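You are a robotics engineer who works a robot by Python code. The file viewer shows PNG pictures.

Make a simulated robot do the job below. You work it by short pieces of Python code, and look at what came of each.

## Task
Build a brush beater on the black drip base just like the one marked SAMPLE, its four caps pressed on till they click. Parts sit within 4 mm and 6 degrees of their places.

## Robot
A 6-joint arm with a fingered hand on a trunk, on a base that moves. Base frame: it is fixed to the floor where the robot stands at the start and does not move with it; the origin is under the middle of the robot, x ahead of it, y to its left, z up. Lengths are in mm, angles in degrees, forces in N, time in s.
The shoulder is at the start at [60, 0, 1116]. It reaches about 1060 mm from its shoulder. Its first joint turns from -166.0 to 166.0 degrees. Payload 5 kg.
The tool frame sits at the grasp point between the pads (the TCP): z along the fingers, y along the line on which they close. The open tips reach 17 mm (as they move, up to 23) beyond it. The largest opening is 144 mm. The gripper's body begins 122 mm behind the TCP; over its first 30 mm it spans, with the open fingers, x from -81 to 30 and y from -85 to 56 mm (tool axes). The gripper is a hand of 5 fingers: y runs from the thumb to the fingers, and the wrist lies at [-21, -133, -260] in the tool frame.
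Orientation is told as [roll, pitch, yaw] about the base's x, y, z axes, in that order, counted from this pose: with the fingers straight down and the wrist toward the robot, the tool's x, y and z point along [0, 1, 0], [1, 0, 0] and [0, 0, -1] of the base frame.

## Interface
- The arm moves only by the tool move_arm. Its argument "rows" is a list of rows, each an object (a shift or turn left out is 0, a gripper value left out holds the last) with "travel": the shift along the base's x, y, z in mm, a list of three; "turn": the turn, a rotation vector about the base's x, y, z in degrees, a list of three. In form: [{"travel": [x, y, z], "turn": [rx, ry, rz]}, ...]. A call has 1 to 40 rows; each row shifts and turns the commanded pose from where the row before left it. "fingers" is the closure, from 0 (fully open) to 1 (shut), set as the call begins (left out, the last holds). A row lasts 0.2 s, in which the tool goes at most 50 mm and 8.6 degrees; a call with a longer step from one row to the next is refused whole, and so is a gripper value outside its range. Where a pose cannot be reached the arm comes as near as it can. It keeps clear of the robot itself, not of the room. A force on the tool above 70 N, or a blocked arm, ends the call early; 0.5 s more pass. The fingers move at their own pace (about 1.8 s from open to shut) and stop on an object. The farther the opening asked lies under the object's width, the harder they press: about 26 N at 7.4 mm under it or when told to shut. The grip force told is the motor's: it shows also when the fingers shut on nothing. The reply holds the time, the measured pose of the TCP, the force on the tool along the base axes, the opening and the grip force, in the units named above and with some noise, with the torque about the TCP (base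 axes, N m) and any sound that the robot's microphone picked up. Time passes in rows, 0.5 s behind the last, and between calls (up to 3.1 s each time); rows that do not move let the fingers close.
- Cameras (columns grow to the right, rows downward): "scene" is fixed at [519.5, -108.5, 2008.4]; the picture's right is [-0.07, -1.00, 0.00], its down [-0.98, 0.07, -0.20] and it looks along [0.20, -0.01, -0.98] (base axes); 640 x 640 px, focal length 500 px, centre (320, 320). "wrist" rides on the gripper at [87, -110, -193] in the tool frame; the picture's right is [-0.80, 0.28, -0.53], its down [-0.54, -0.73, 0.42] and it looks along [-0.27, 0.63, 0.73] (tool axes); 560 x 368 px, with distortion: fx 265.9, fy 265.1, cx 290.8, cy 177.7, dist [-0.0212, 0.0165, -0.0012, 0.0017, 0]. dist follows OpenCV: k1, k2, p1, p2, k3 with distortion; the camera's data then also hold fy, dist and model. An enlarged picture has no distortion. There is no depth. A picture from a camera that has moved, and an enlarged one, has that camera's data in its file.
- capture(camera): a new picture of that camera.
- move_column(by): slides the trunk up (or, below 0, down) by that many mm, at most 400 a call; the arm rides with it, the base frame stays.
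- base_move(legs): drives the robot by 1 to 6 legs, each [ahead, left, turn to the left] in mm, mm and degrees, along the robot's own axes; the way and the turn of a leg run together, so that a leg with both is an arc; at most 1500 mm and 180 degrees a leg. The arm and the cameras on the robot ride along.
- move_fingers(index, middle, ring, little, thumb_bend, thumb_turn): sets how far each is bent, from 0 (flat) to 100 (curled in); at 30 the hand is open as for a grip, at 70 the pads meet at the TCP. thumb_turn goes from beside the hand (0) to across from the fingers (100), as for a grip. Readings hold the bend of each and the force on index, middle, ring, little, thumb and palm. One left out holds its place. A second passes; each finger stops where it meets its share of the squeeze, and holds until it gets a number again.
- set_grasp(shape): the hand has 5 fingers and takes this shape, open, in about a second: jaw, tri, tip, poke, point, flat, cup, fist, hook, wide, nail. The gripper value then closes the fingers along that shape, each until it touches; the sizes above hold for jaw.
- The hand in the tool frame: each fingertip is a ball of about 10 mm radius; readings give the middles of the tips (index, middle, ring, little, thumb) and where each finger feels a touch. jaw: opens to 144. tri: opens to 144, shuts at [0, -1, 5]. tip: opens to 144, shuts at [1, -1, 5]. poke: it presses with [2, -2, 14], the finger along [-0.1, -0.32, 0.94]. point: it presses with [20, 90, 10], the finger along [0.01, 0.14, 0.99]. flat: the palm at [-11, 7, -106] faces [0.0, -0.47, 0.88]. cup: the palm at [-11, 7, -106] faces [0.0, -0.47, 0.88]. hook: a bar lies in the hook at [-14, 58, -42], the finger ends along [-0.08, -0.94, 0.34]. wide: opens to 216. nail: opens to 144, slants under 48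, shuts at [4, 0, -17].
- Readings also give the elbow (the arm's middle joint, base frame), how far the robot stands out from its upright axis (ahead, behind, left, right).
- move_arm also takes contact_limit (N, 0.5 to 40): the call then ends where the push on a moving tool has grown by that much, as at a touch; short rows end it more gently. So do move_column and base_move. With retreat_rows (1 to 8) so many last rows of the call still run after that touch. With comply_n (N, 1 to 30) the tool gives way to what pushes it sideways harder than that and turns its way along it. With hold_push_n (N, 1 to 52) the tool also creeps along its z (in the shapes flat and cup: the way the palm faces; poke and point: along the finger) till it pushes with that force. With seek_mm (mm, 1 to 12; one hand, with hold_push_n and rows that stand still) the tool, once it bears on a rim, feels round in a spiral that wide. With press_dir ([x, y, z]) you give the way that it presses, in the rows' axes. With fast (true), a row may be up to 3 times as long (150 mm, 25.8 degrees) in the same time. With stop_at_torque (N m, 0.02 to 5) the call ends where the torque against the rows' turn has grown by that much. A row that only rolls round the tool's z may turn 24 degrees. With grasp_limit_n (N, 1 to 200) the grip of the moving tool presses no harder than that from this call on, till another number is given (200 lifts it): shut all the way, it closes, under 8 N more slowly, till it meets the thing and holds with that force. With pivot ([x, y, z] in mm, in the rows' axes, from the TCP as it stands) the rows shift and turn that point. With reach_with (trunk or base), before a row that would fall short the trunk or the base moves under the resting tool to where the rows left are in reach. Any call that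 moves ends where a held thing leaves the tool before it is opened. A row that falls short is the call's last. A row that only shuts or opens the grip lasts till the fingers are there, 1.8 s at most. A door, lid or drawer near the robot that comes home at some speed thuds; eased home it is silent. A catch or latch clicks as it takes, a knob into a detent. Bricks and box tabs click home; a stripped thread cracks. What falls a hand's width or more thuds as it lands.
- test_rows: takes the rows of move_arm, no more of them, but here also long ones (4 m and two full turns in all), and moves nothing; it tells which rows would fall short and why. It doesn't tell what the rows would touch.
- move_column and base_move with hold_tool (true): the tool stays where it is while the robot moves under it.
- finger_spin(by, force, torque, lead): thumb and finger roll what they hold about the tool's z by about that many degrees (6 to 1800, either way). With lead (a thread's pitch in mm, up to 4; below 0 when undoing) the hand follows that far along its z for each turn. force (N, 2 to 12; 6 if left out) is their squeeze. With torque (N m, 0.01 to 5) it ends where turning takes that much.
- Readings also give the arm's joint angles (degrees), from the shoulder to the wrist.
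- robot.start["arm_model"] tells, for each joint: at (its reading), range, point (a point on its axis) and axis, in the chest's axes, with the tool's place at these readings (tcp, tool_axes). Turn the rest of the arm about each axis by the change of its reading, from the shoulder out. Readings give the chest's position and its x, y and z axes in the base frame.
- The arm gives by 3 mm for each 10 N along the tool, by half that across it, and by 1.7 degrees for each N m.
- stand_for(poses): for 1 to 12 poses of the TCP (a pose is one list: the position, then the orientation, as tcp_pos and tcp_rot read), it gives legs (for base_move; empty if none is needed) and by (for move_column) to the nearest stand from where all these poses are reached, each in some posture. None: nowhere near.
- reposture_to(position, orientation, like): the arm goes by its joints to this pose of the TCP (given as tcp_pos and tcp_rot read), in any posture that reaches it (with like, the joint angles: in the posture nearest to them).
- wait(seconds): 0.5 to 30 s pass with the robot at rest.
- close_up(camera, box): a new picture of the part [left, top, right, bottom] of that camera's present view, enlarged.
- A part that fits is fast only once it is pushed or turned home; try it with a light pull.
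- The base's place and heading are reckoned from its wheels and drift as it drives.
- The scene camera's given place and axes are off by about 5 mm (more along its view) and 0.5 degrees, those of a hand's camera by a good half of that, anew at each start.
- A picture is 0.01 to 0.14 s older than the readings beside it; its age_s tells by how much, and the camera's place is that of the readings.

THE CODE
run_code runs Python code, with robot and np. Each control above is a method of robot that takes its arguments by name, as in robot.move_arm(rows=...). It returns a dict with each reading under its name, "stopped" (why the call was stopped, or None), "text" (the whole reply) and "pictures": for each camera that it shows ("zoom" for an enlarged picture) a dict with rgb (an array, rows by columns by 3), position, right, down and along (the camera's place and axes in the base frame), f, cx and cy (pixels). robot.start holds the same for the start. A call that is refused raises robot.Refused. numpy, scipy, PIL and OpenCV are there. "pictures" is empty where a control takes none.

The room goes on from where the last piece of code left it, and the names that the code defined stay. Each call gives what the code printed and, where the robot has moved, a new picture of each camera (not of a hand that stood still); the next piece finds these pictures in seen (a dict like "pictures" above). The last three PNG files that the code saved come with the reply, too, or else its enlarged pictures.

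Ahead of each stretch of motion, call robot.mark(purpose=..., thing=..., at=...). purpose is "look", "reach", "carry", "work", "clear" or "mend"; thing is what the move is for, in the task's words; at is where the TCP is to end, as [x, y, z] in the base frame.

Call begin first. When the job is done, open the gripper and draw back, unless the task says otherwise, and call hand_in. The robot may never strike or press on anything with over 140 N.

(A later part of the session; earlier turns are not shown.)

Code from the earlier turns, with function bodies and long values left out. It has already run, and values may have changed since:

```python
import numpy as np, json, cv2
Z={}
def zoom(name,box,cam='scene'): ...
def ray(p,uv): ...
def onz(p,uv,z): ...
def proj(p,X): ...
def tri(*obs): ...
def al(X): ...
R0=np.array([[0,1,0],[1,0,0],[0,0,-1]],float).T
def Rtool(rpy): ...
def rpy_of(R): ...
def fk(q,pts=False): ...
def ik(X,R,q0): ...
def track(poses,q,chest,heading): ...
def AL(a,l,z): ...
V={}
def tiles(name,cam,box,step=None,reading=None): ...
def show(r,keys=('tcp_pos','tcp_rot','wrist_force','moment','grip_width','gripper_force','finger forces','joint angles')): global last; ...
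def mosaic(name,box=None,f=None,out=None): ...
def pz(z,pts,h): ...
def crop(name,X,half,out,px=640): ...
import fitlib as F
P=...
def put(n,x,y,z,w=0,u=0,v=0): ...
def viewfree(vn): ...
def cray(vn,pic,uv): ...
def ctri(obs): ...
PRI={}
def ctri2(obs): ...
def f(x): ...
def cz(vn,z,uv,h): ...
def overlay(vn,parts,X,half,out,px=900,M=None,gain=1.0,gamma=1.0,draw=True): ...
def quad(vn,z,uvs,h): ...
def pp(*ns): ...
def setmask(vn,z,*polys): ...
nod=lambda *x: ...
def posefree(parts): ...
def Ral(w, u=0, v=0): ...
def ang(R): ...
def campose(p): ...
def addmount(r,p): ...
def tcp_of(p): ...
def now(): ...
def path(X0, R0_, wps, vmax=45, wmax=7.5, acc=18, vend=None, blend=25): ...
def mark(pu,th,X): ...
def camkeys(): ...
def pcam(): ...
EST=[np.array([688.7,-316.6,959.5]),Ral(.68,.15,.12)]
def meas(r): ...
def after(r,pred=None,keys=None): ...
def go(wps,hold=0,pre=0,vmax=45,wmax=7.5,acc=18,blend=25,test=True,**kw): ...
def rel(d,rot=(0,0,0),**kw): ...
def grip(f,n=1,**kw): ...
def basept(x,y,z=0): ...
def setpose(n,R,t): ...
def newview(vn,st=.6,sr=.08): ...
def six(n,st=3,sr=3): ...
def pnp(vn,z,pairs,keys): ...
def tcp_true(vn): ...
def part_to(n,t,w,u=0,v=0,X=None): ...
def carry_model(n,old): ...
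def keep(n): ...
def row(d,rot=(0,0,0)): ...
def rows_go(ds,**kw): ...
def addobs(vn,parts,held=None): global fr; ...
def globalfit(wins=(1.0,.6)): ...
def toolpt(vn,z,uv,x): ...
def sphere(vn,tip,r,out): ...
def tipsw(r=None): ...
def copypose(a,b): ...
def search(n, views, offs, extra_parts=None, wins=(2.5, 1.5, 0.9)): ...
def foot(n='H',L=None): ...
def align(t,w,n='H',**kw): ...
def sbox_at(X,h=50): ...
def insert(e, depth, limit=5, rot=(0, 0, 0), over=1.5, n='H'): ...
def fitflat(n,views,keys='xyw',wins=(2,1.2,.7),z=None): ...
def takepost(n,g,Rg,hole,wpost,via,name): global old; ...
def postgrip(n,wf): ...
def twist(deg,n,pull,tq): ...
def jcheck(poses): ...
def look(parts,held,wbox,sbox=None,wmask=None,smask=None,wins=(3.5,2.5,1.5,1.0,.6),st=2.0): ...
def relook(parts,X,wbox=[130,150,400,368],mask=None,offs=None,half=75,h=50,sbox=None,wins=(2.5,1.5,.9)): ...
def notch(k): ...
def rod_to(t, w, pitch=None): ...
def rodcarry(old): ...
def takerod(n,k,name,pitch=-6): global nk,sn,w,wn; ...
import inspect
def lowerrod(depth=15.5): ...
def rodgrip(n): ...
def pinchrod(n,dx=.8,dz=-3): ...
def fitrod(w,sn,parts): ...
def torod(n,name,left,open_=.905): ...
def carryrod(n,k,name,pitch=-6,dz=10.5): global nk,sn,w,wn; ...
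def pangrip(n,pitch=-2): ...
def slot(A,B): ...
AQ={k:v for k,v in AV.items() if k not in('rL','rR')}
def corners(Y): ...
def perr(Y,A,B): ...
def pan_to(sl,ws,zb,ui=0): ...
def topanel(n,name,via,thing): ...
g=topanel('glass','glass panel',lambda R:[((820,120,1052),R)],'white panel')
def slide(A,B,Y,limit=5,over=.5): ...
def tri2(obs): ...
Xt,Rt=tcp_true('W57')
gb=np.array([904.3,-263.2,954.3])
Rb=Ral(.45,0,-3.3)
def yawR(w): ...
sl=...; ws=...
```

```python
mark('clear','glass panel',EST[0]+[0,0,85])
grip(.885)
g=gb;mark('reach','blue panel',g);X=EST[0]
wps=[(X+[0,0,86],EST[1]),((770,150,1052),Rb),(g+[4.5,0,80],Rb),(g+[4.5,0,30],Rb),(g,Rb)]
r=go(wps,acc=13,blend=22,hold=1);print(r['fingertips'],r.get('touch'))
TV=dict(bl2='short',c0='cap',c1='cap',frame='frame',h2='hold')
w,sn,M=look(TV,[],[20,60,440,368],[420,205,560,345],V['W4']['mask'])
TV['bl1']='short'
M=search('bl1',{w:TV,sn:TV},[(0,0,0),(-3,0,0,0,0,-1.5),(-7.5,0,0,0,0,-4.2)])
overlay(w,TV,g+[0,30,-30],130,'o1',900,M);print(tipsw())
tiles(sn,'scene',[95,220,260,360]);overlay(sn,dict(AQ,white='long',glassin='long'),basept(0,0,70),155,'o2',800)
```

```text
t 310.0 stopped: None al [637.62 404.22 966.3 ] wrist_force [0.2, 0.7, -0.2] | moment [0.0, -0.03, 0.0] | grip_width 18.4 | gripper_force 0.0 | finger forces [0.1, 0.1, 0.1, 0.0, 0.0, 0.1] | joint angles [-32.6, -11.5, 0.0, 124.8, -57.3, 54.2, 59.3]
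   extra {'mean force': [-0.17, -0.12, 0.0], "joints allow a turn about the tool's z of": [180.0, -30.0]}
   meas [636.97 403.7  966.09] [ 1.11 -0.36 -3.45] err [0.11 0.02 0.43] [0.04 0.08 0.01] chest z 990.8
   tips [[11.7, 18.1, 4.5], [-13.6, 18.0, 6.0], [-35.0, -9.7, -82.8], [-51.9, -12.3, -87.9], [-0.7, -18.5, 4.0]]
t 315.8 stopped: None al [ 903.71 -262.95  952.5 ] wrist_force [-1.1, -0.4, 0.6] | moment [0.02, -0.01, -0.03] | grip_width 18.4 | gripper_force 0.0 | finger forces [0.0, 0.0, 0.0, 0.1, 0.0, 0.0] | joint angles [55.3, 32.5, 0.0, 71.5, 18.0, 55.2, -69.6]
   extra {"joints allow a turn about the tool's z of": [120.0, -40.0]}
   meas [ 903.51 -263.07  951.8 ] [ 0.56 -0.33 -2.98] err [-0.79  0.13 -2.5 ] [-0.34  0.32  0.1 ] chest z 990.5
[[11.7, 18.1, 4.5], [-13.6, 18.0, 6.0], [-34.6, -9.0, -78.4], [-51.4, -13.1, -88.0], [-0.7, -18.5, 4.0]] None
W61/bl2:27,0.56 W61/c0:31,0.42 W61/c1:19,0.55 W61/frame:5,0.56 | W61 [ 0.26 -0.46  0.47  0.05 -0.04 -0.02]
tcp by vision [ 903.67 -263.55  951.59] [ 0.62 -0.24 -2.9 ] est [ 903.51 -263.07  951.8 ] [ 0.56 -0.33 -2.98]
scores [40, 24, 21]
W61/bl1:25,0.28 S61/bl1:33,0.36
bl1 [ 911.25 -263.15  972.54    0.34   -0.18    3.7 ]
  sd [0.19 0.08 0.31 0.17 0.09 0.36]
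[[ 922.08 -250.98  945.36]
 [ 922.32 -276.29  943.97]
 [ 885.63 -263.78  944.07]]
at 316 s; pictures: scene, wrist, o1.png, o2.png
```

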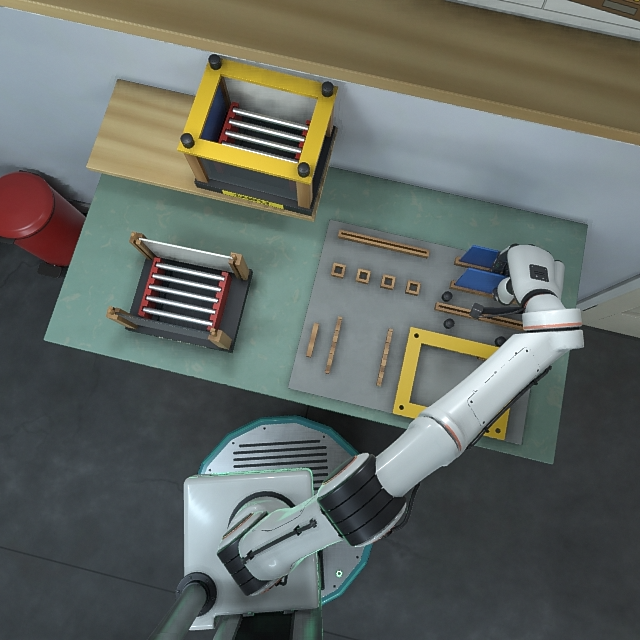

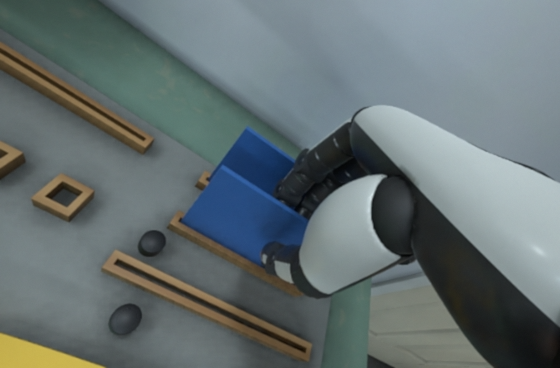

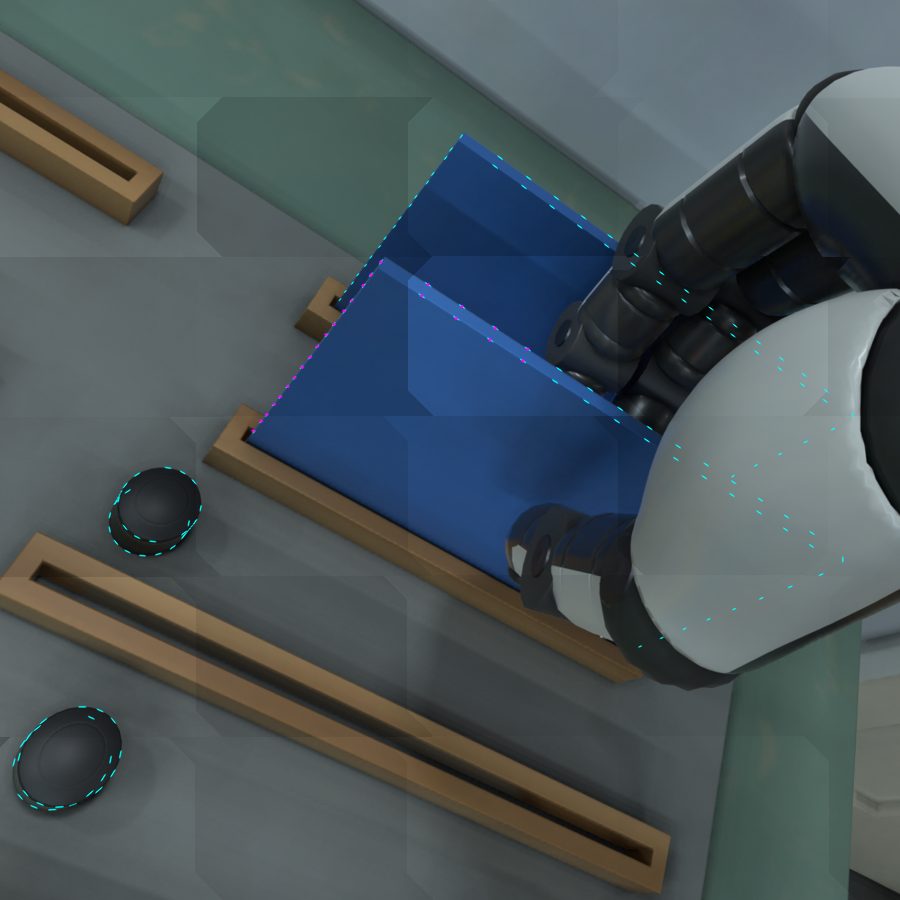

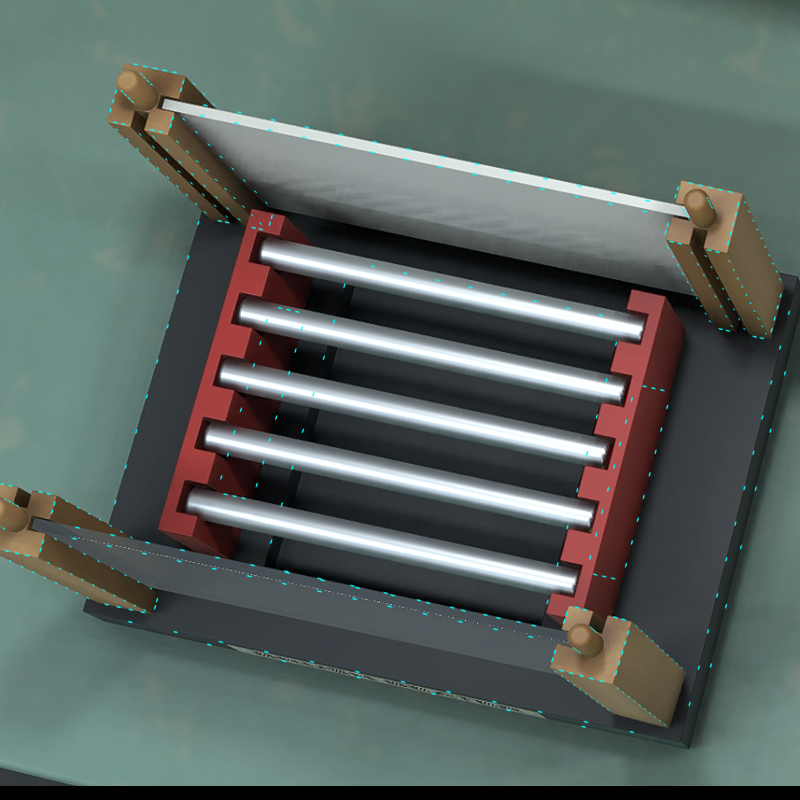

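```python
AF=dict(AQ,white='long')
for n in ('qFL','qFR','qNL','qNR'):
    copypose(n+'_a',n);p0=F.pose(P,n)[1].copy();fitflat(n,{sn:AF},keys='xywuv',wins=(1.2,.8,.6));print('   moved',F.pose(P,n)[1]-p0)
r=grip(1.0,n=2);print(r.get('touch'));print(tipsw())
TV=dict(bl2='short',c0='cap',c1='cap',frame='frame')
w,sn,M=look(TV,[],[20,60,440,368],[420,205,560,345],V['W4']['mask'])
copypose('H','bl1');PV=dict(TV,H='short')
M=search('H',{w:PV,sn:PV},[(0,0,0),(-3,0,0,0,0,-1.5),(-7.5,0,0,0,0,-4.2),(-5.5,0,0,0,0,-3),(-9,0,0,0,0,-5)])
overlay(w,PV,g+[0,30,-30],130,'o1',900,M,1.5);print(EST[1].T@(F.pose(P,'H')[1]-EST[0]))
```

```text
S61/qFL:67,0.17 qFL [797.98 515.54 991.04 -88.38   0.09  -0.04]
   moved [-0.54 -0.04  0.  ]
S61/qFR:77,0.12 qFR [804.56 299.34 991.59 181.66   0.02  -0.03]
   moved [ 0.36 -0.53  0.  ]
S61/qNL:63,0.10 qNL [632.15 511.44 991.12   1.95   0.07   0.01]
   moved [0.07 0.09 0.  ]
S61/qNR:56,0.12 qNR [638.71 295.2  990.66  89.68   0.16  -0.07]
   moved [0.04 0.03 0.  ]
t 317.3 stopped: None al [ 903.65 -263.08  952.2 ] wrist_force [-0.2, 0.2, 0.0] | moment [-0.03, -0.05, 0.01] | grip_width 1.4 | gripper_force 26.5 | finger forces [9.5, 13.2, 0.1, 0.1, 22.2, 0.0] | joint angles [55.4, 32.5, 0.0, 71.5, 18.1, 55.2, -69.7]
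   extra {'mean force': [0.15, -0.21, 0.11], 'touch': [[11.9, 1.1, 4.6], [-10.7, -0.7, 5.2], None, None, [-0.3, -3.2, 4.2]], "joints allow a turn about the tool's z of": [120.0, -40.0]}
   meas [ 903.47 -263.23  951.52] [ 0.58 -0.33 -2.99] err [-0.21  0.32 -0.06] [-0.09 -0.09 -0.04] chest z 990.5
   tips [[11.7, 7.9, 5.3], [-11.1, 7.7, 5.5], [-34.8, -9.5, -83.9], [-50.9, -10.8, -94.6], [0.8, -10.7, 3.0]]
[[11.9, 1.1, 4.6], [-10.7, -0.7, 5.2], None, None, [-0.3, -3.2, 4.2]]
[[ 911.84 -250.94  944.01]
 [ 911.88 -273.75  943.92]
 [ 893.26 -262.03  945.41]]
W62/bl2:22,0.54 W62/c0:31,0.71 W62/c1:19,0.88 W62/frame:5,0.20 | W62 [ 0.4  -0.51  1.14  0.04  0.01 -0.06]
tcp by vision [ 903.58 -263.87  951.9 ] [ 0.61 -0.25 -2.86] est [ 903.57 -263.39  951.56] [ 0.6  -0.29 -2.94]
scores [39, 38, 26, 21, 10]
W62/H:34,0.48 S62/H:29,0.41
H [ 900.68 -263.02  974.42    0.14    0.44   -1.84]
  sd [0.24 0.09 0.34 0.1  0.1  0.22]
[  0.77  -1.76 -22.64]
at 317 s; pictures: scene, wrist, o1.png
```

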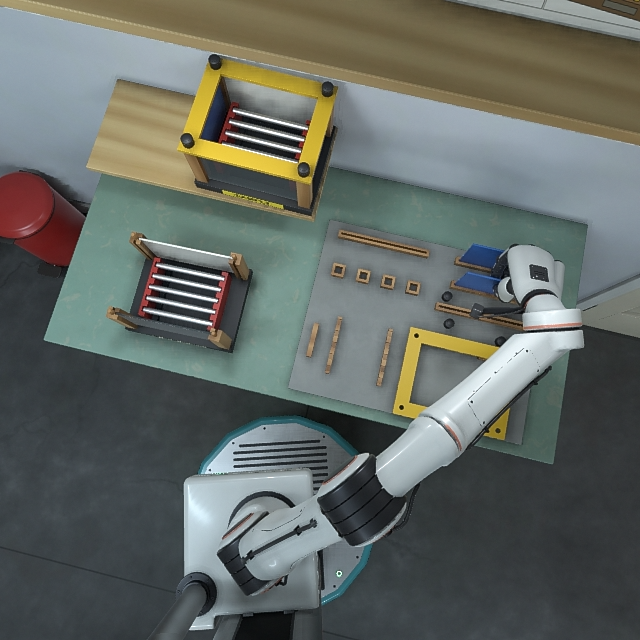

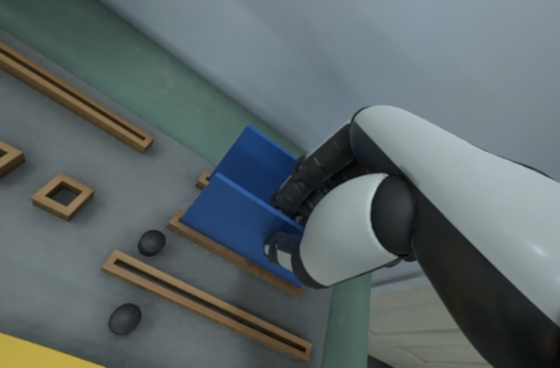

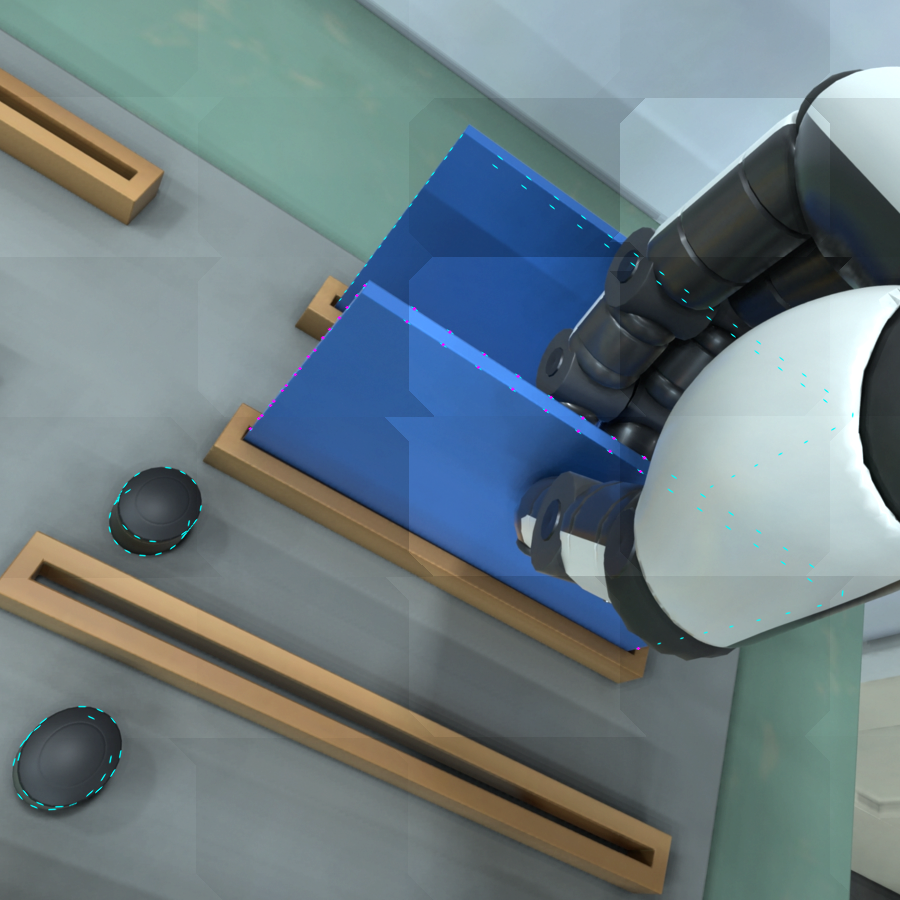

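```python
def settle(dep):
    # once free, a pinched panel settles 3.5 degrees to the hand
    tc=last['touch'];ty=((tc[0][1]+tc[1][1])/2+tc[4][1])/2+.3;Rh=EST[1]@R0.T@F.rv((0,3.5,0));RH,tH=F.pose(P,'H')
    tx=(EST[1].T@(tH-EST[0]))[0];setpose('H',Rh@F.rv((-.3,0,0)),EST[0]+EST[1]@[tx,ty,7.5]+Rh@[0,0,dep+7.5])
settle(20.6)
sl,ws=slot('qFL','qNL');print(sl,ws)
e=pan_to(sl,ws,1016.5);X=EST[0];old=list(EST);print(e[0],ang(e[1]))
wps=[(X+[-1,0,35],EST[1]),((850,-200,1060),yawR(9)),((790,60,1130),yawR(58)),((735,330,1132),yawR(88)),(e[0]+[0,-15,11],e[1]),e]
mark('carry','blue panel',e[0]-[0,0,145])
r=go(wps,acc=10,blend=25,hold=2);carry_model('H',old);print(r['fingertips'],r.get('touch'))
AQ2=dict(AQ,white='long');AP=dict(AQ2,H='shortF')
w,sn=relook(AP,sl+[0,0,40],wbox=[80,40,440,368],sbox=[80,190,200,345],half=130,offs=[(0,0,0),(0,1.5,0),(0,-1.5,0),(1,0,0),(-1,0,0),(0,0,0,0,1.5,0),(0,0,0,0,-1.5,0),(0,0,0,1,0,0),(0,0,0,-1,0,0)])
perr(P['sY'],'qFL','qNL');print(EST[1].T@(F.pose(P,'H')[1]-EST[0]))
```

```text
[715.06 513.51 991.08] 91.37178984665793
[ 715.71  514.27 1113.96] [91.36  3.49  0.38]
t 323.6 stopped: None al [ 717.13  515.05 1113.8 ] wrist_force [0.0, -0.6, -0.9] | moment [0.01, -0.02, 0.0] | grip_width 0.8 | gripper_force 26.0 | finger forces [10.7, 11.4, 0.0, 0.0, 22.3, 0.1] | joint angles [-10.7, 16.8, 0.0, 72.2, 12.1, 87.9, -94.0]
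   extra {'mean force': [0.04, 0.18, -0.6], 'touch': [[10.5, 0.9, 5.0], [-13.2, 0.1, 5.0], None, None, [-1.0, -3.3, 3.4]], "joints allow a turn about the tool's z of": [160.0, -50.0]}
   meas [ 716.51  514.61 1113.68] [91.25  3.92  0.63] err [ 0.8   0.34 -0.28] [ 0.43  0.26 -0.11] chest z 990.5
[[11.1, 8.3, 4.9], [-13.7, 6.5, 4.7], [-36.1, -5.9, -93.3], [-51.6, -7.8, -100.2], [-1.0, -12.3, 3.2]] [[10.5, 0.9, 5.0], [-13.2, 0.1, 5.0], None, None, [-1.0, -3.3, 3.4]]
W63/base:29,0.27 W63/qFL:54,0.16 W63/qNL:60,0.49 W63/white:10,0.89 | W63 [ 0.83  0.92 -0.22  0.04 -0.   -0.01]
tcp by vision [ 716.72  515.21 1113.42] [91.27  3.89  0.68] est [ 716.11  514.44 1113.82] [91.31  3.71  0.51]
scores [60, 59, 58, 56, 44, 36, 21, 18]
W63/H:50,0.30 S63/H:27,0.36
H [ 717.43  513.83 1134.97   88.24    0.08    1.06]
  sd [0.06 0.23 0.31 0.06 0.06 0.06]
corner errors (across, along, up): qFL [-3.73 -0.07 24.49] qNL [ 4.71 -0.33 27.35] lean [-0.11 -1.06]
[ -0.46   0.08 -21.6 ]
at 324 s; pictures: scene, wrist, o1.png, o2.png
```

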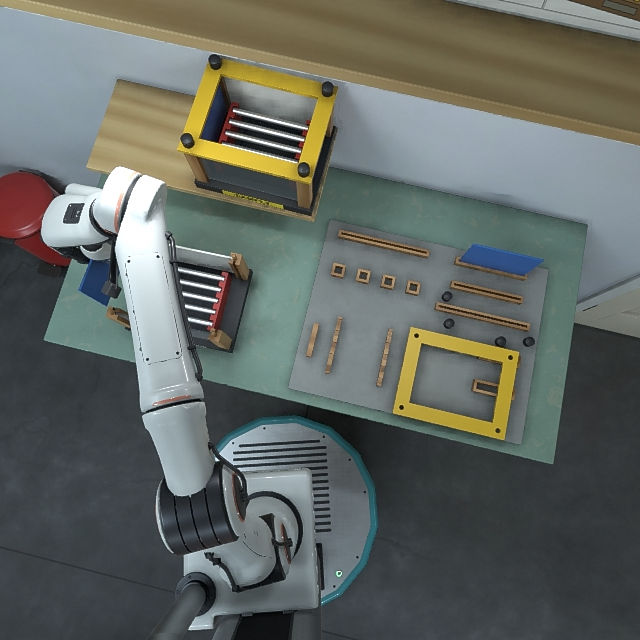

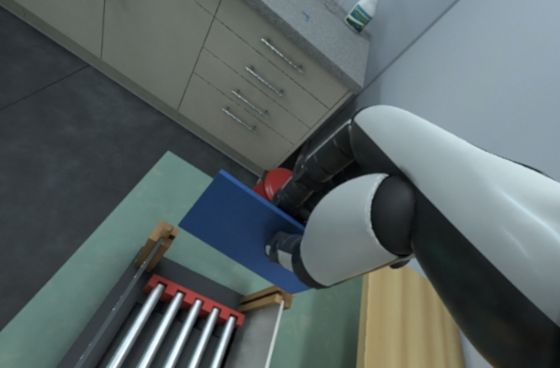

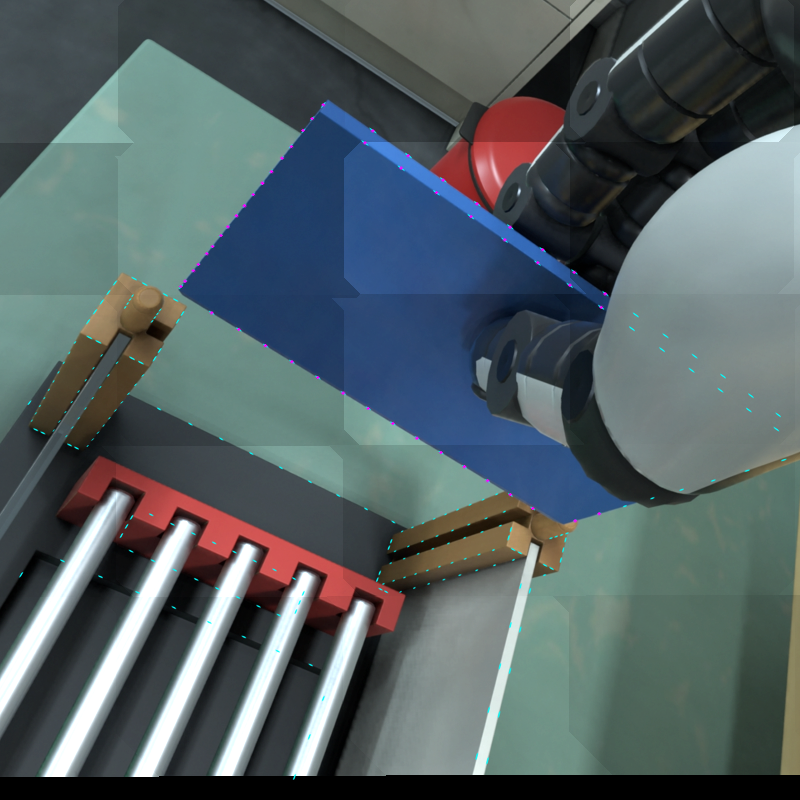

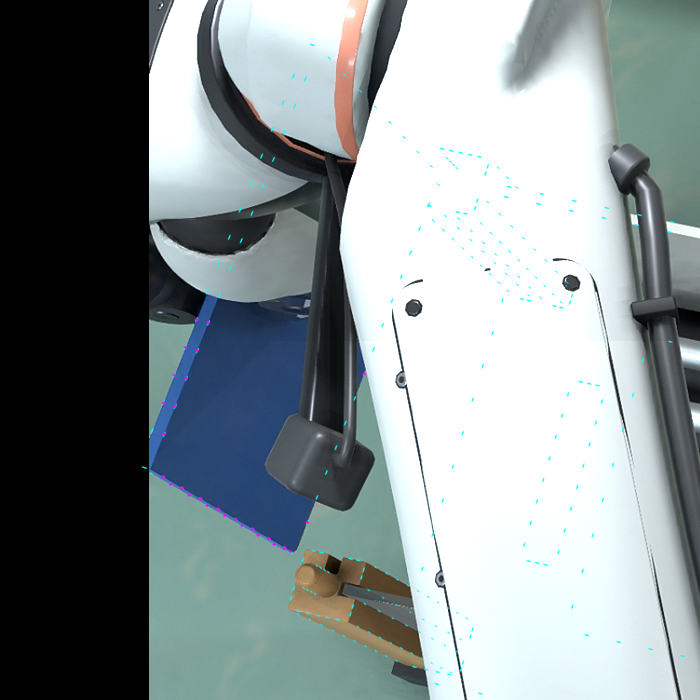

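```python
def pan_hover(A,B,Y,sbox,zb=993.4):
    global w,sn
    sl,ws=slot(A,B)
    old=list(EST);r=go([pan_to(sl,ws,1013.5),pan_to(sl,ws,zb)],acc=3,vmax=8,wmax=2,blend=2,hold=2);carry_model('H',old);print(r['fingertips'])
    pan_look(A,B,Y,sbox)
def pan_look(A,B,Y,sbox):
    global w,sn
    w,sn=relook(AP,sl+[0,0,20],wbox=[80,100,440,368],sbox=sbox,half=140,offs=[(0,0,0),(1,0,0),(-1,0,0),(0,1,0),(0,-1,0),(0,0,0,.8),(0,0,0,-.8)],wins=(2,1.2,.7))
    perr(Y,A,B)
    overlay(w,AP,F.pose(P,B)[1]+[8,0,0],25,'o1',600,None,1.5);overlay(w,AP,F.pose(P,A)[1]+[-8,0,0],25,'o2',600,None,1.5);overlay(sn,AP,F.pose(P,B)[1]+[10,0,5],30,'o3',600,None,1.3)
pan_hover('qFL','qNL',P['sY'],[70,240,170,340])
```

```text
t 325.5 stopped: None al [ 715.05  515.02 1090.9 ] wrist_force [0.1, -0.8, -1.2] | moment [-0.02, 0.0, -0.02] | grip_width 0.2 | gripper_force 25.4 | finger forces [9.9, 12.4, 0.1, 0.0, 22.2, 0.1] | joint angles [-10.8, 17.0, 0.0, 74.9, 13.1, 86.7, -98.3]
   extra {'mean force': [-0.38, -0.02, -0.49], 'touch': [[11.1, 1.2, 4.8], [-11.1, -0.1, 5.6], None, None, [-0.3, -4.2, 4.1]], "joints allow a turn about the tool's z of": [160.0, -50.0]}
   meas [ 714.13  514.62 1089.95] [94.49  3.52 -0.1 ] err [-0.55 -0.22  0.11] [-0.3   0.07  0.05] chest z 990.5
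[[11.1, 8.3, 4.9], [-12.0, 6.8, 5.2], [-36.1, -5.9, -93.3], [-51.6, -7.8, -100.2], [0.2, -11.2, 2.9]]
W64/base:27,0.71 W64/qFL:49,0.23 W64/qNL:60,0.49 W64/white:9,1.20 | W64 [2.66 1.04 0.24 0.06 0.12 0.08]
tcp by vision [ 715.3   515.55 1089.2 ] [94.57  3.47  0.04] est [ 714.4   514.73 1089.89] [94.46  3.67 -0.13]
scores [46, 45, 45, 45, 45, 45, 45]
W64/H:50,0.25 S64/H:29,0.91
H [ 715.65  514.84 1110.12   92.13   -0.66    0.75]
  sd [0.07 0.31 0.43 0.07 0.07 0.07]
corner errors (across, along, up): qFL [1.01 0.98 0.01] qNL [-1.02  0.95  2.11] lean [ 0.64 -0.77]
at 326 s; pictures: scene, wrist, o1.png, o2.png, o3.png
```

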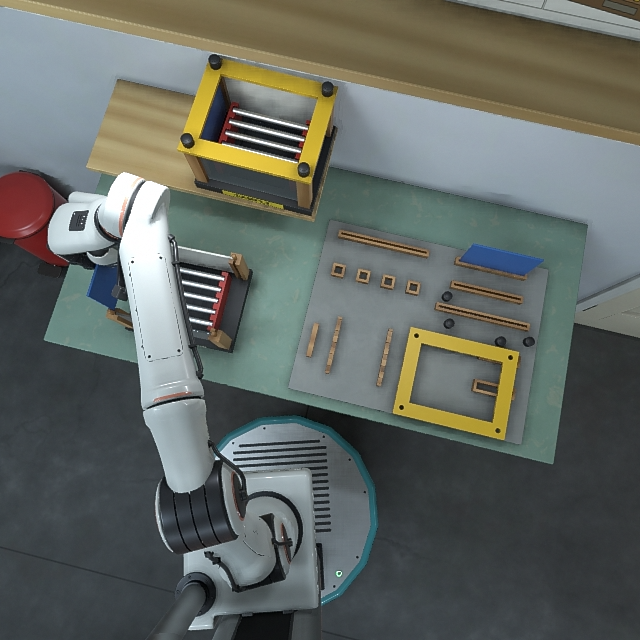

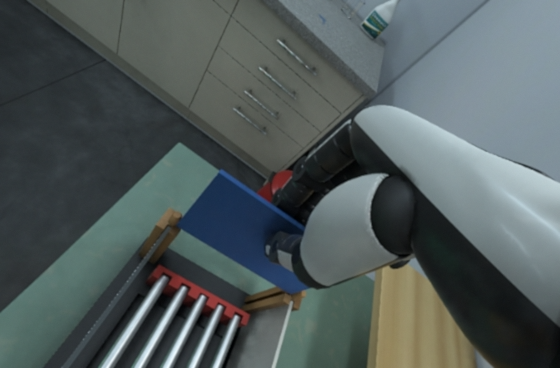

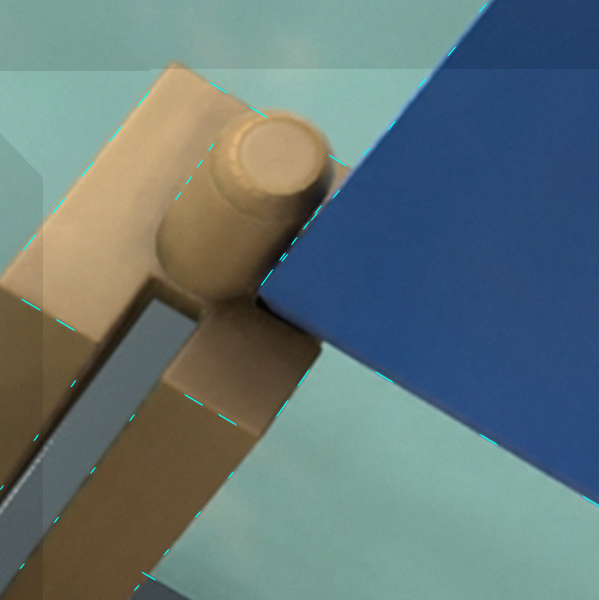

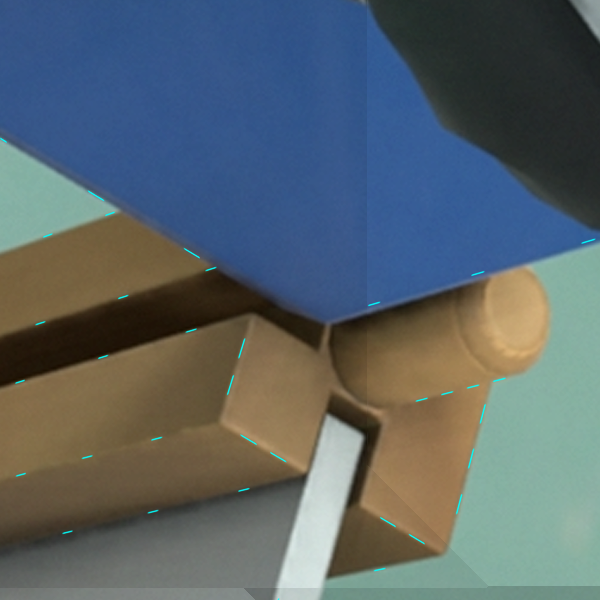

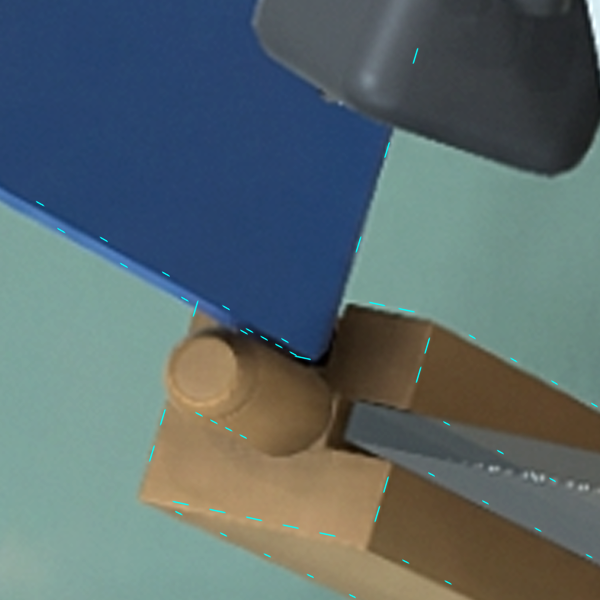

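```python
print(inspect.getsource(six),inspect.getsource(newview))
def joint(w,sn,parts,free,wins=(1.5,1,.7,.6)):
    keys=[k for k in PRI if k.startswith(w+'.')]
    for n in free: keys+=six(n,3,2)
    for win in wins:
        M=F.measure(P,V,{w:parts,sn:parts},win);sd=F.solve(P,V,M,keys,PRI,it=4,c=win)
    print(F.report(P,V,M));pp(*free);print(np.array([P[k] for k in keys[:6]]));print('sd H',np.array([sd['H.'+k] for k in F.POSE]))
    X,R=tcp_true(w);print('tcp',X,ang(R));EST[:]=[X,R];return M
copypose('qNL_b','qNL');copypose('qFL_b','qFL')
M=joint(w,sn,AP,['qNL','H'])
overlay(w,AP,F.pose(P,'qNL')[1]+[8,0,0],25,'o1',600,None,1.5);overlay(w,AP,F.pose(P,'qFL')[1]+[-8,0,0],25,'o2',600,None,1.5);overlay(sn,AP,F.pose(P,'qNL')[1]+[10,0,5],30,'o3',600,None,1.3)
copypose('qNL_t','qNL');copypose('qNL','qNL_b');perr(P['sY'],'qFL','qNL')
```

```text
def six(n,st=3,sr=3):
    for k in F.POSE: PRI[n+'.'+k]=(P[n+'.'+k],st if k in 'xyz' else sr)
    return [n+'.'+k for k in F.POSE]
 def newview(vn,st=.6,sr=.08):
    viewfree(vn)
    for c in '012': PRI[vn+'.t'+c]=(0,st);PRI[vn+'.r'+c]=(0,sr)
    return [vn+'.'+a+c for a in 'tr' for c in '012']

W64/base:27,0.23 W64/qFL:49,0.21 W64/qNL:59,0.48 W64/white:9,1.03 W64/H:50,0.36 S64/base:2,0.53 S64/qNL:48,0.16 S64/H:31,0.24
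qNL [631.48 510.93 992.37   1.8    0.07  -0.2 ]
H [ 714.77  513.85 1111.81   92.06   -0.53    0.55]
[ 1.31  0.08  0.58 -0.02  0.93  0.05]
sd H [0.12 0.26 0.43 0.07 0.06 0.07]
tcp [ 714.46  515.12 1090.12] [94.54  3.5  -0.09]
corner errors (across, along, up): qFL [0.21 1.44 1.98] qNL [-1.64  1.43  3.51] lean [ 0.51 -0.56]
at 326 s; pictures: o1.png, o2.png, o3.png
```

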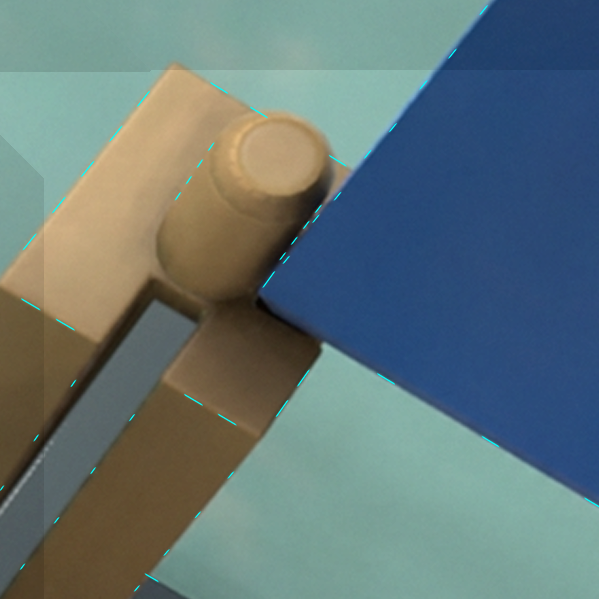

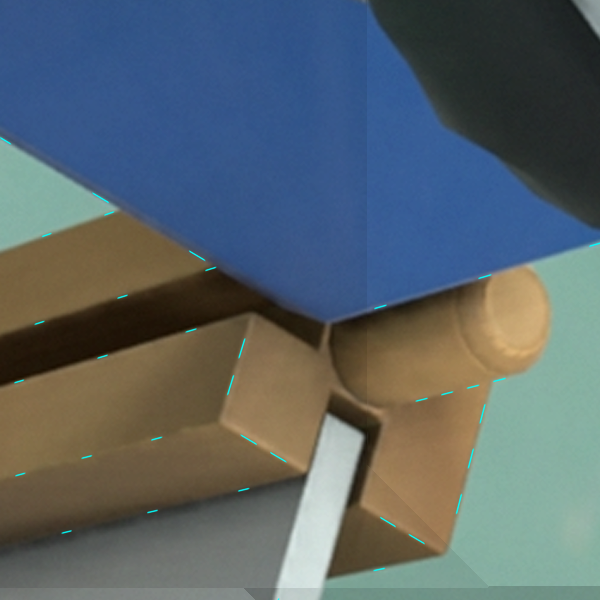

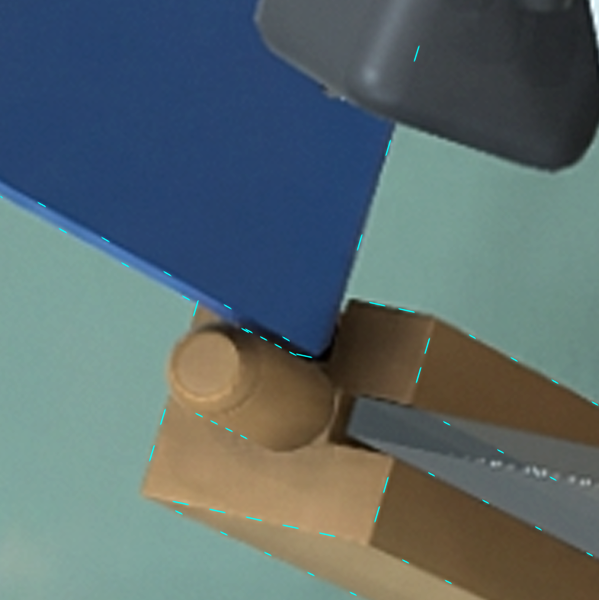

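```python
P['H.y']+=.35;P['H.z']-=.6;EST[0]=EST[0]+[0,.35,-.6]
r=slide('qFL','qNL',P['sY'],over=0)
tiles('St3','scene',[80,220,260,350]);overlay('St3',dict(AQ,H='long'),sl+[0,-40,-20],140,'o2',900,draw=False)
tiles('Wt3','wrist',[100,110,400,368]);viewfree('Wt3');overlay('Wt3',{},sl+[0,0,-30],130,'o1',900,gain=1.4)
```

```text
first (array([ 0.52, -0.48,  0.02]), array([ 0.52, -0.55, -0.69])) 33
t 332.3 stopped: None al [714.67 515.21 970.6 ] wrist_force [1.0, 0.1, 2.6] | moment [0.0, 0.04, -0.03] | grip_width 0.1 | gripper_force 26.0 | finger forces [9.8, 12.5, 0.0, 0.1, 22.2, 0.0] | joint angles [-10.6, 18.0, 0.0, 90.6, 24.5, 69.8, -104.7]
   extra {'touch': [[12.1, 1.0, 5.2], [-11.6, 0.3, 4.6], None, None, [-1.1, -2.2, 4.3]], "joints allow a turn about the tool's z of": [40.0, -60.0]}
   meas [715.26 515.06 969.86] [94.01  4.25 -0.84] err [0.29 0.08 2.54] [ 0.23 -0.16  0.13] chest z 990.6
bottom z [873.8, 873.3] [[12.1, 1.0, 5.2], [-11.6, 0.3, 4.6], None, None, [-1.1, -2.2, 4.3]]
at 332 s; pictures: scene, wrist, o2.png, o1.png
```

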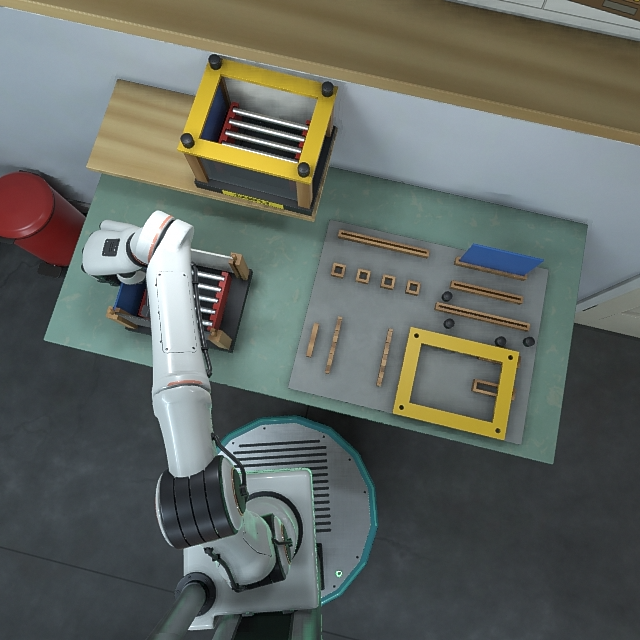

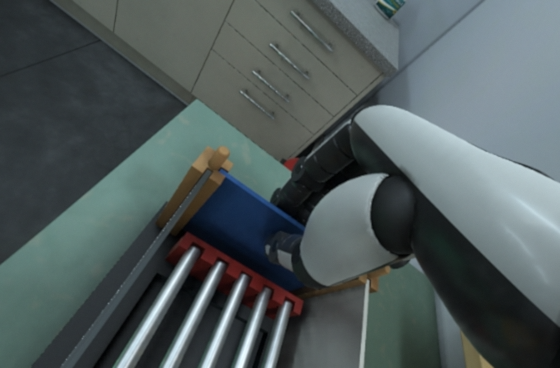

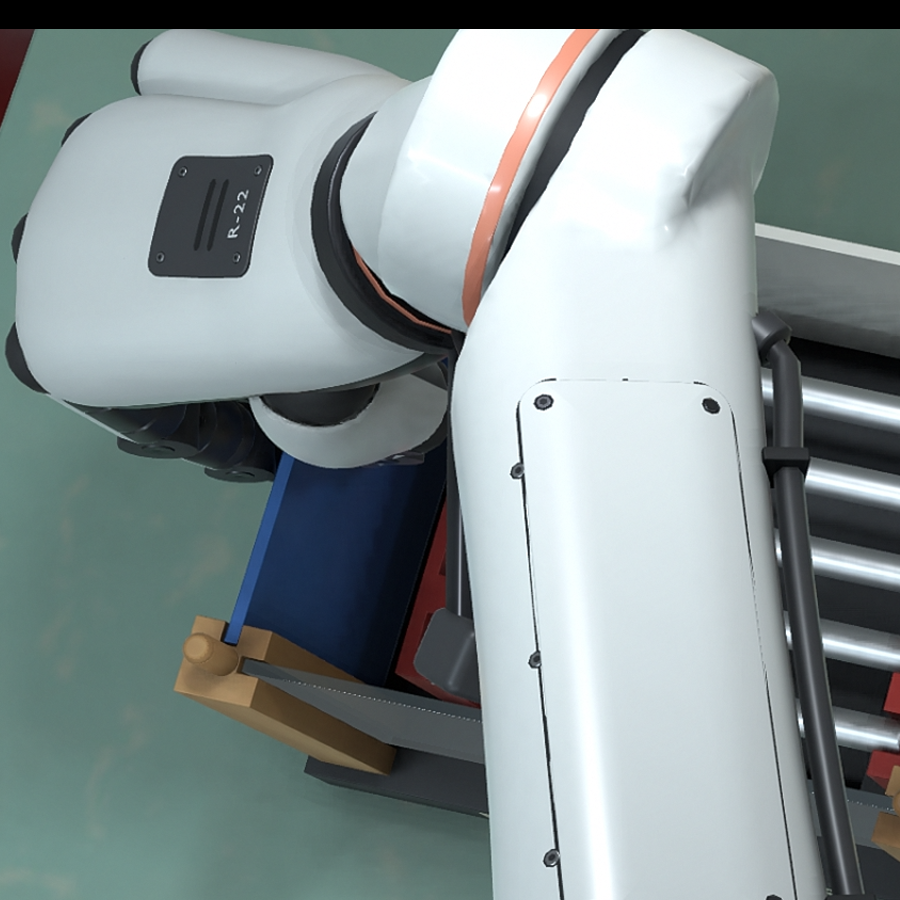

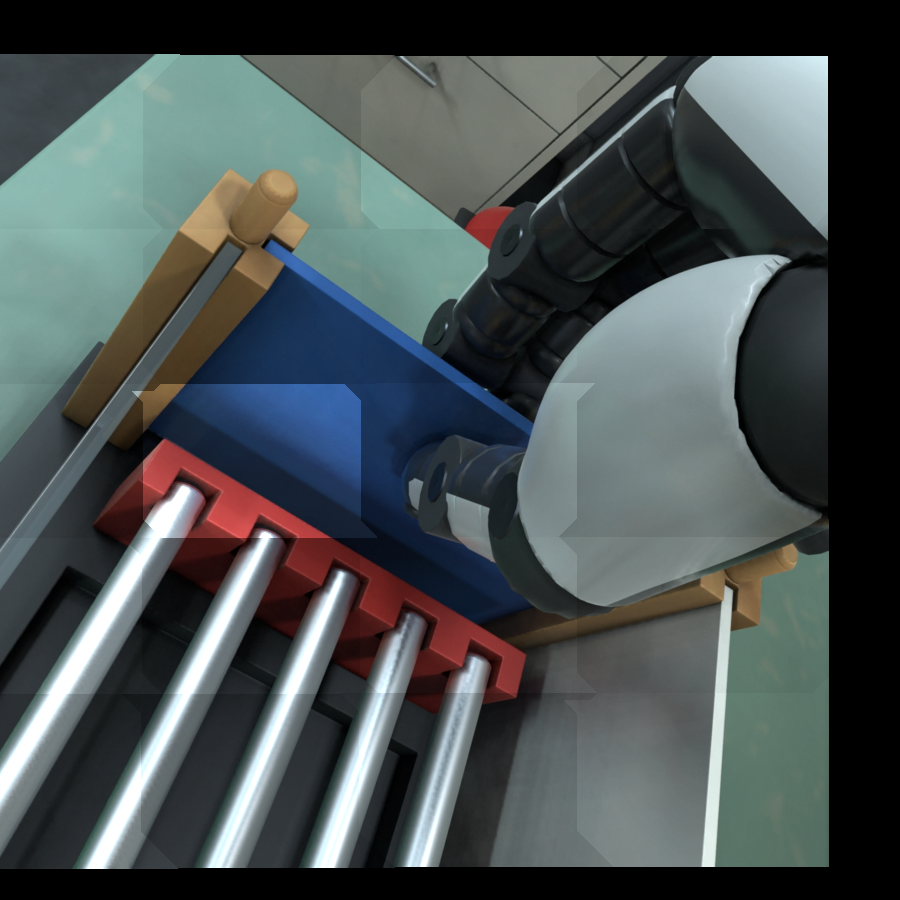

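```python
put('blL',sl[0],sl[1],990,ws)
tiles('St3','scene',[440,225,560,300])
M=search('bl2',{'St3':dict(bl2='short')},[(0,0,0),(3.5,0,0,0,0,2),(7,0,0,0,0,4)])
overlay('St3',dict(bl2='short'),[964,-263,920],110,'o1',800,M)
gb=np.array([966.5,-262.9,950.5]);
sl,ws=slot('qFR','qNR');Re=yawR(ws);e=np.array([sl[0],sl[1],1115]);X=EST[0]
wps=[(X+[0,0,80],EST[1]),((765,330,1052),yawR(70)),((830,20,1050),yawR(15)),(gb+[-12,25,75],Rb),(gb+[2,0,45],Rb),(gb,Rb),(gb+[-1,0,35],Rb),((880,-190,1055),yawR(9)),((790,60,1128),yawR(62)),(e+[0,-15,11],Re),(e,Re),(e-[0,0,146],Re)]
rows=path(*EST,wps,150,25,100,blend=5);print(len(rows),robot.test_rows(rows=rows)['text'][:330])
```

```text
scores [43, 25, 23]
St3/bl2:53,0.20
bl2 [ 967.68 -262.98  971.54    0.45   -0.04    1.6 ]
  sd [1.11 0.73 2.59 0.31 0.64 0.97]
14 every row is in reach
fingertips at the last pose, as now bent (base frame): [[768.0, 76.0, 963.0], [791.0, 68.0, 963.0], [808.0, 44.0, 1060.0], [823.0, 37.0, 1067.0], [774.0, 54.0, 964.0]]
at 332 s; pictures: scene, wrist, o1.png
```

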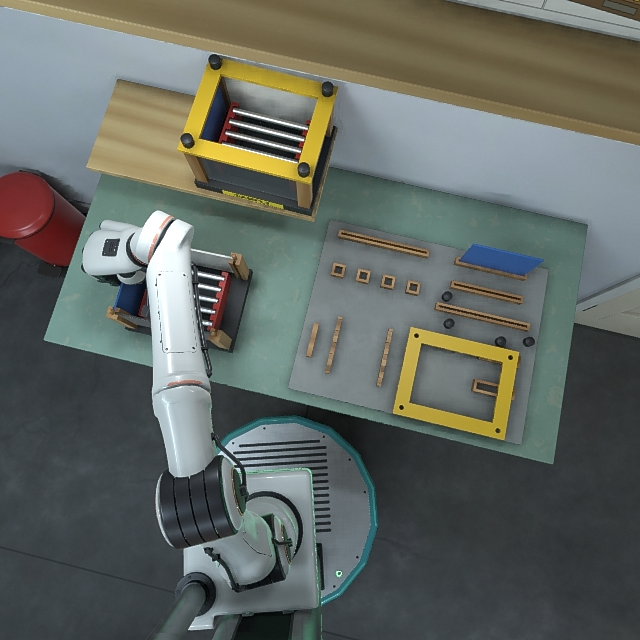

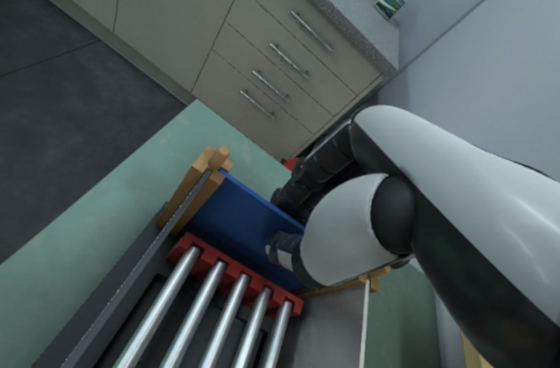

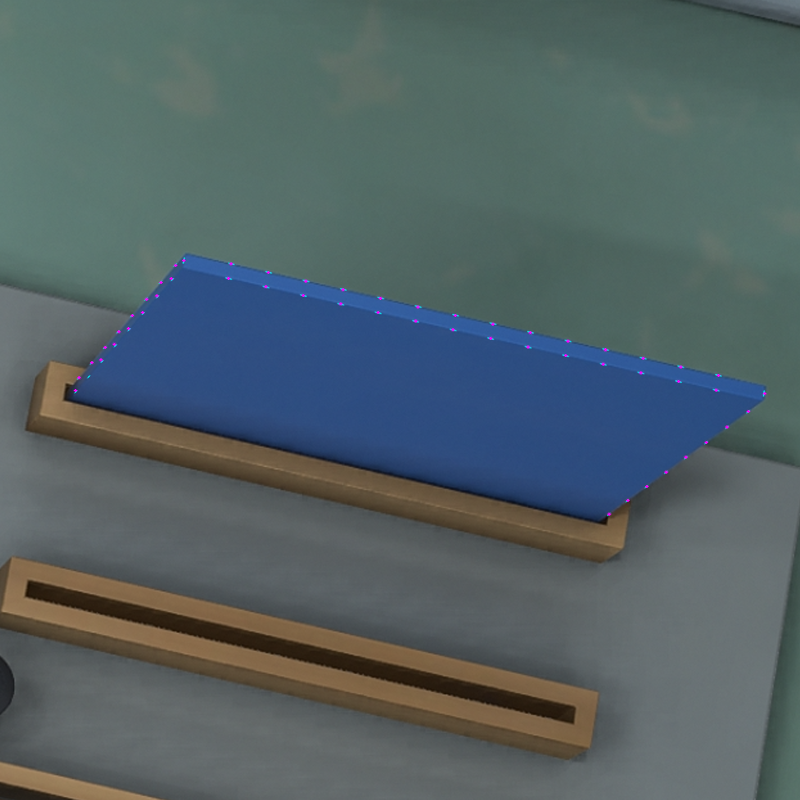

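```python
mark('clear','blue panel',EST[0]+[0,0,80])
grip(.885)
g=gb;mark('reach','blue panel',g);X=EST[0]
wps=[(X+[0,0,80],EST[1]),((765,330,1052),yawR(70)),((830,20,1050),yawR(15)),(gb+[-4,15,78],Rb),(gb+[1,0,45],Rb),(gb,Rb)]
r=go(wps,acc=13,blend=22,hold=1);print(r['fingertips'],r.get('touch'))
TV=dict(bl2='short',c0='cap',c1='cap',h2='hold')
w,sn,M=look(TV,[],[20,60,440,368],[420,195,560,345],V['W4']['mask'])
overlay(w,TV,g+[0,30,-30],130,'o1',900,M);print(tipsw())
tiles(sn,'scene',[95,220,260,360]);overlay(sn,dict(AQ,white='long',glassin='long',blL='short'),basept(0,0,70),155,'o2',800)
AF=dict(AQ,white='long',blL='short')
for n in ('qFL','qFR','qNL','qNR'):
    p0=F.pose(P,n)[1].copy();fitflat(n,{sn:AF},keys='xywuv',wins=(1.2,.8,.6));print('   moved',F.pose(P,n)[1]-p0)
```

```text
t 333.8 stopped: None al [714.34 514.58 966.9 ] wrist_force [-0.1, -0.1, 1.0] | moment [-0.02, -0.02, -0.03] | grip_width 17.1 | gripper_force 0.0 | finger forces [0.0, 0.0, 0.1, 0.0, 0.0, 0.1] | joint angles [-10.7, 18.2, 0.0, 90.7, 24.6, 69.6, -104.6]
   extra {'mean force': [0.26, 0.02, 1.31], "joints allow a turn about the tool's z of": [40.0, -60.0]}
   meas [715.01 514.67 967.02] [94.04  4.05 -0.78] err [-0.26 -0.39 -2.84] [-0.21  0.06  0.04] chest z 990.5
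   tips [[11.6, 17.6, 6.0], [-11.7, 18.2, 6.7], [-35.2, -9.8, -80.4], [-52.3, -11.1, -90.2], [-0.1, -20.8, 4.5]]
t 340.0 stopped: None al [ 967.63 -260.41  951.7 ] wrist_force [1.0, -0.5, -1.1] | moment [-0.04, -0.03, 0.0] | grip_width 17.3 | gripper_force 0.0 | finger forces [0.0, 0.0, 0.0, 0.0, 0.0, 0.0] | joint angles [52.0, 42.2, 0.0, 56.3, 13.2, 58.2, -63.0]
   extra {"joints allow a turn about the tool's z of": [100.0, -20.0]}
   meas [ 966.55 -261.03  951.18] [ 0.1  -0.3  -3.55] err [0.05 1.87 0.68] [-0.28 -0.25 -0.36] chest z 990.3
[[11.6, 17.6, 6.0], [-11.7, 18.2, 6.7], [-35.6, -10.8, -77.7], [-51.6, -12.4, -88.3], [-0.1, -20.8, 4.5]] None
W65/bl2:33,0.43 W65/c0:19,0.32 | W65 [ 1.3  -0.84 -0.1   0.06 -0.03 -0.05]
tcp by vision [ 966.81 -262.41  950.54] [ 0.06 -0.25 -3.54] est [ 966.55 -261.03  951.18] [ 0.1  -0.3  -3.55]
[[ 984.99 -250.13  943.  ]
 [ 985.65 -273.43  942.44]
 [ 946.58 -261.87  942.18]]
S65/qFL:47,0.10 qFL [798.44 515.52 991.04 -88.65   0.79  -0.44]
   moved [ 0.46 -0.02  0.  ]
S65/qFR:75,0.13 qFR [804.55 299.34 991.59 181.66   0.03  -0.04]
   moved [-0.01 -0.    0.  ]
S65/qNL:63,0.16 qNL [632.16 511.39 991.12   1.71   0.07   0.  ]
   moved [ 0.02 -0.05  0.  ]
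S65/qNR:56,0.17 qNR [638.67 295.2  990.66  89.05  -0.46   0.22]
   moved [-0.04 -0.    0.  ]
at 340 s; pictures: scene, wrist, o1.png, o2.png
```

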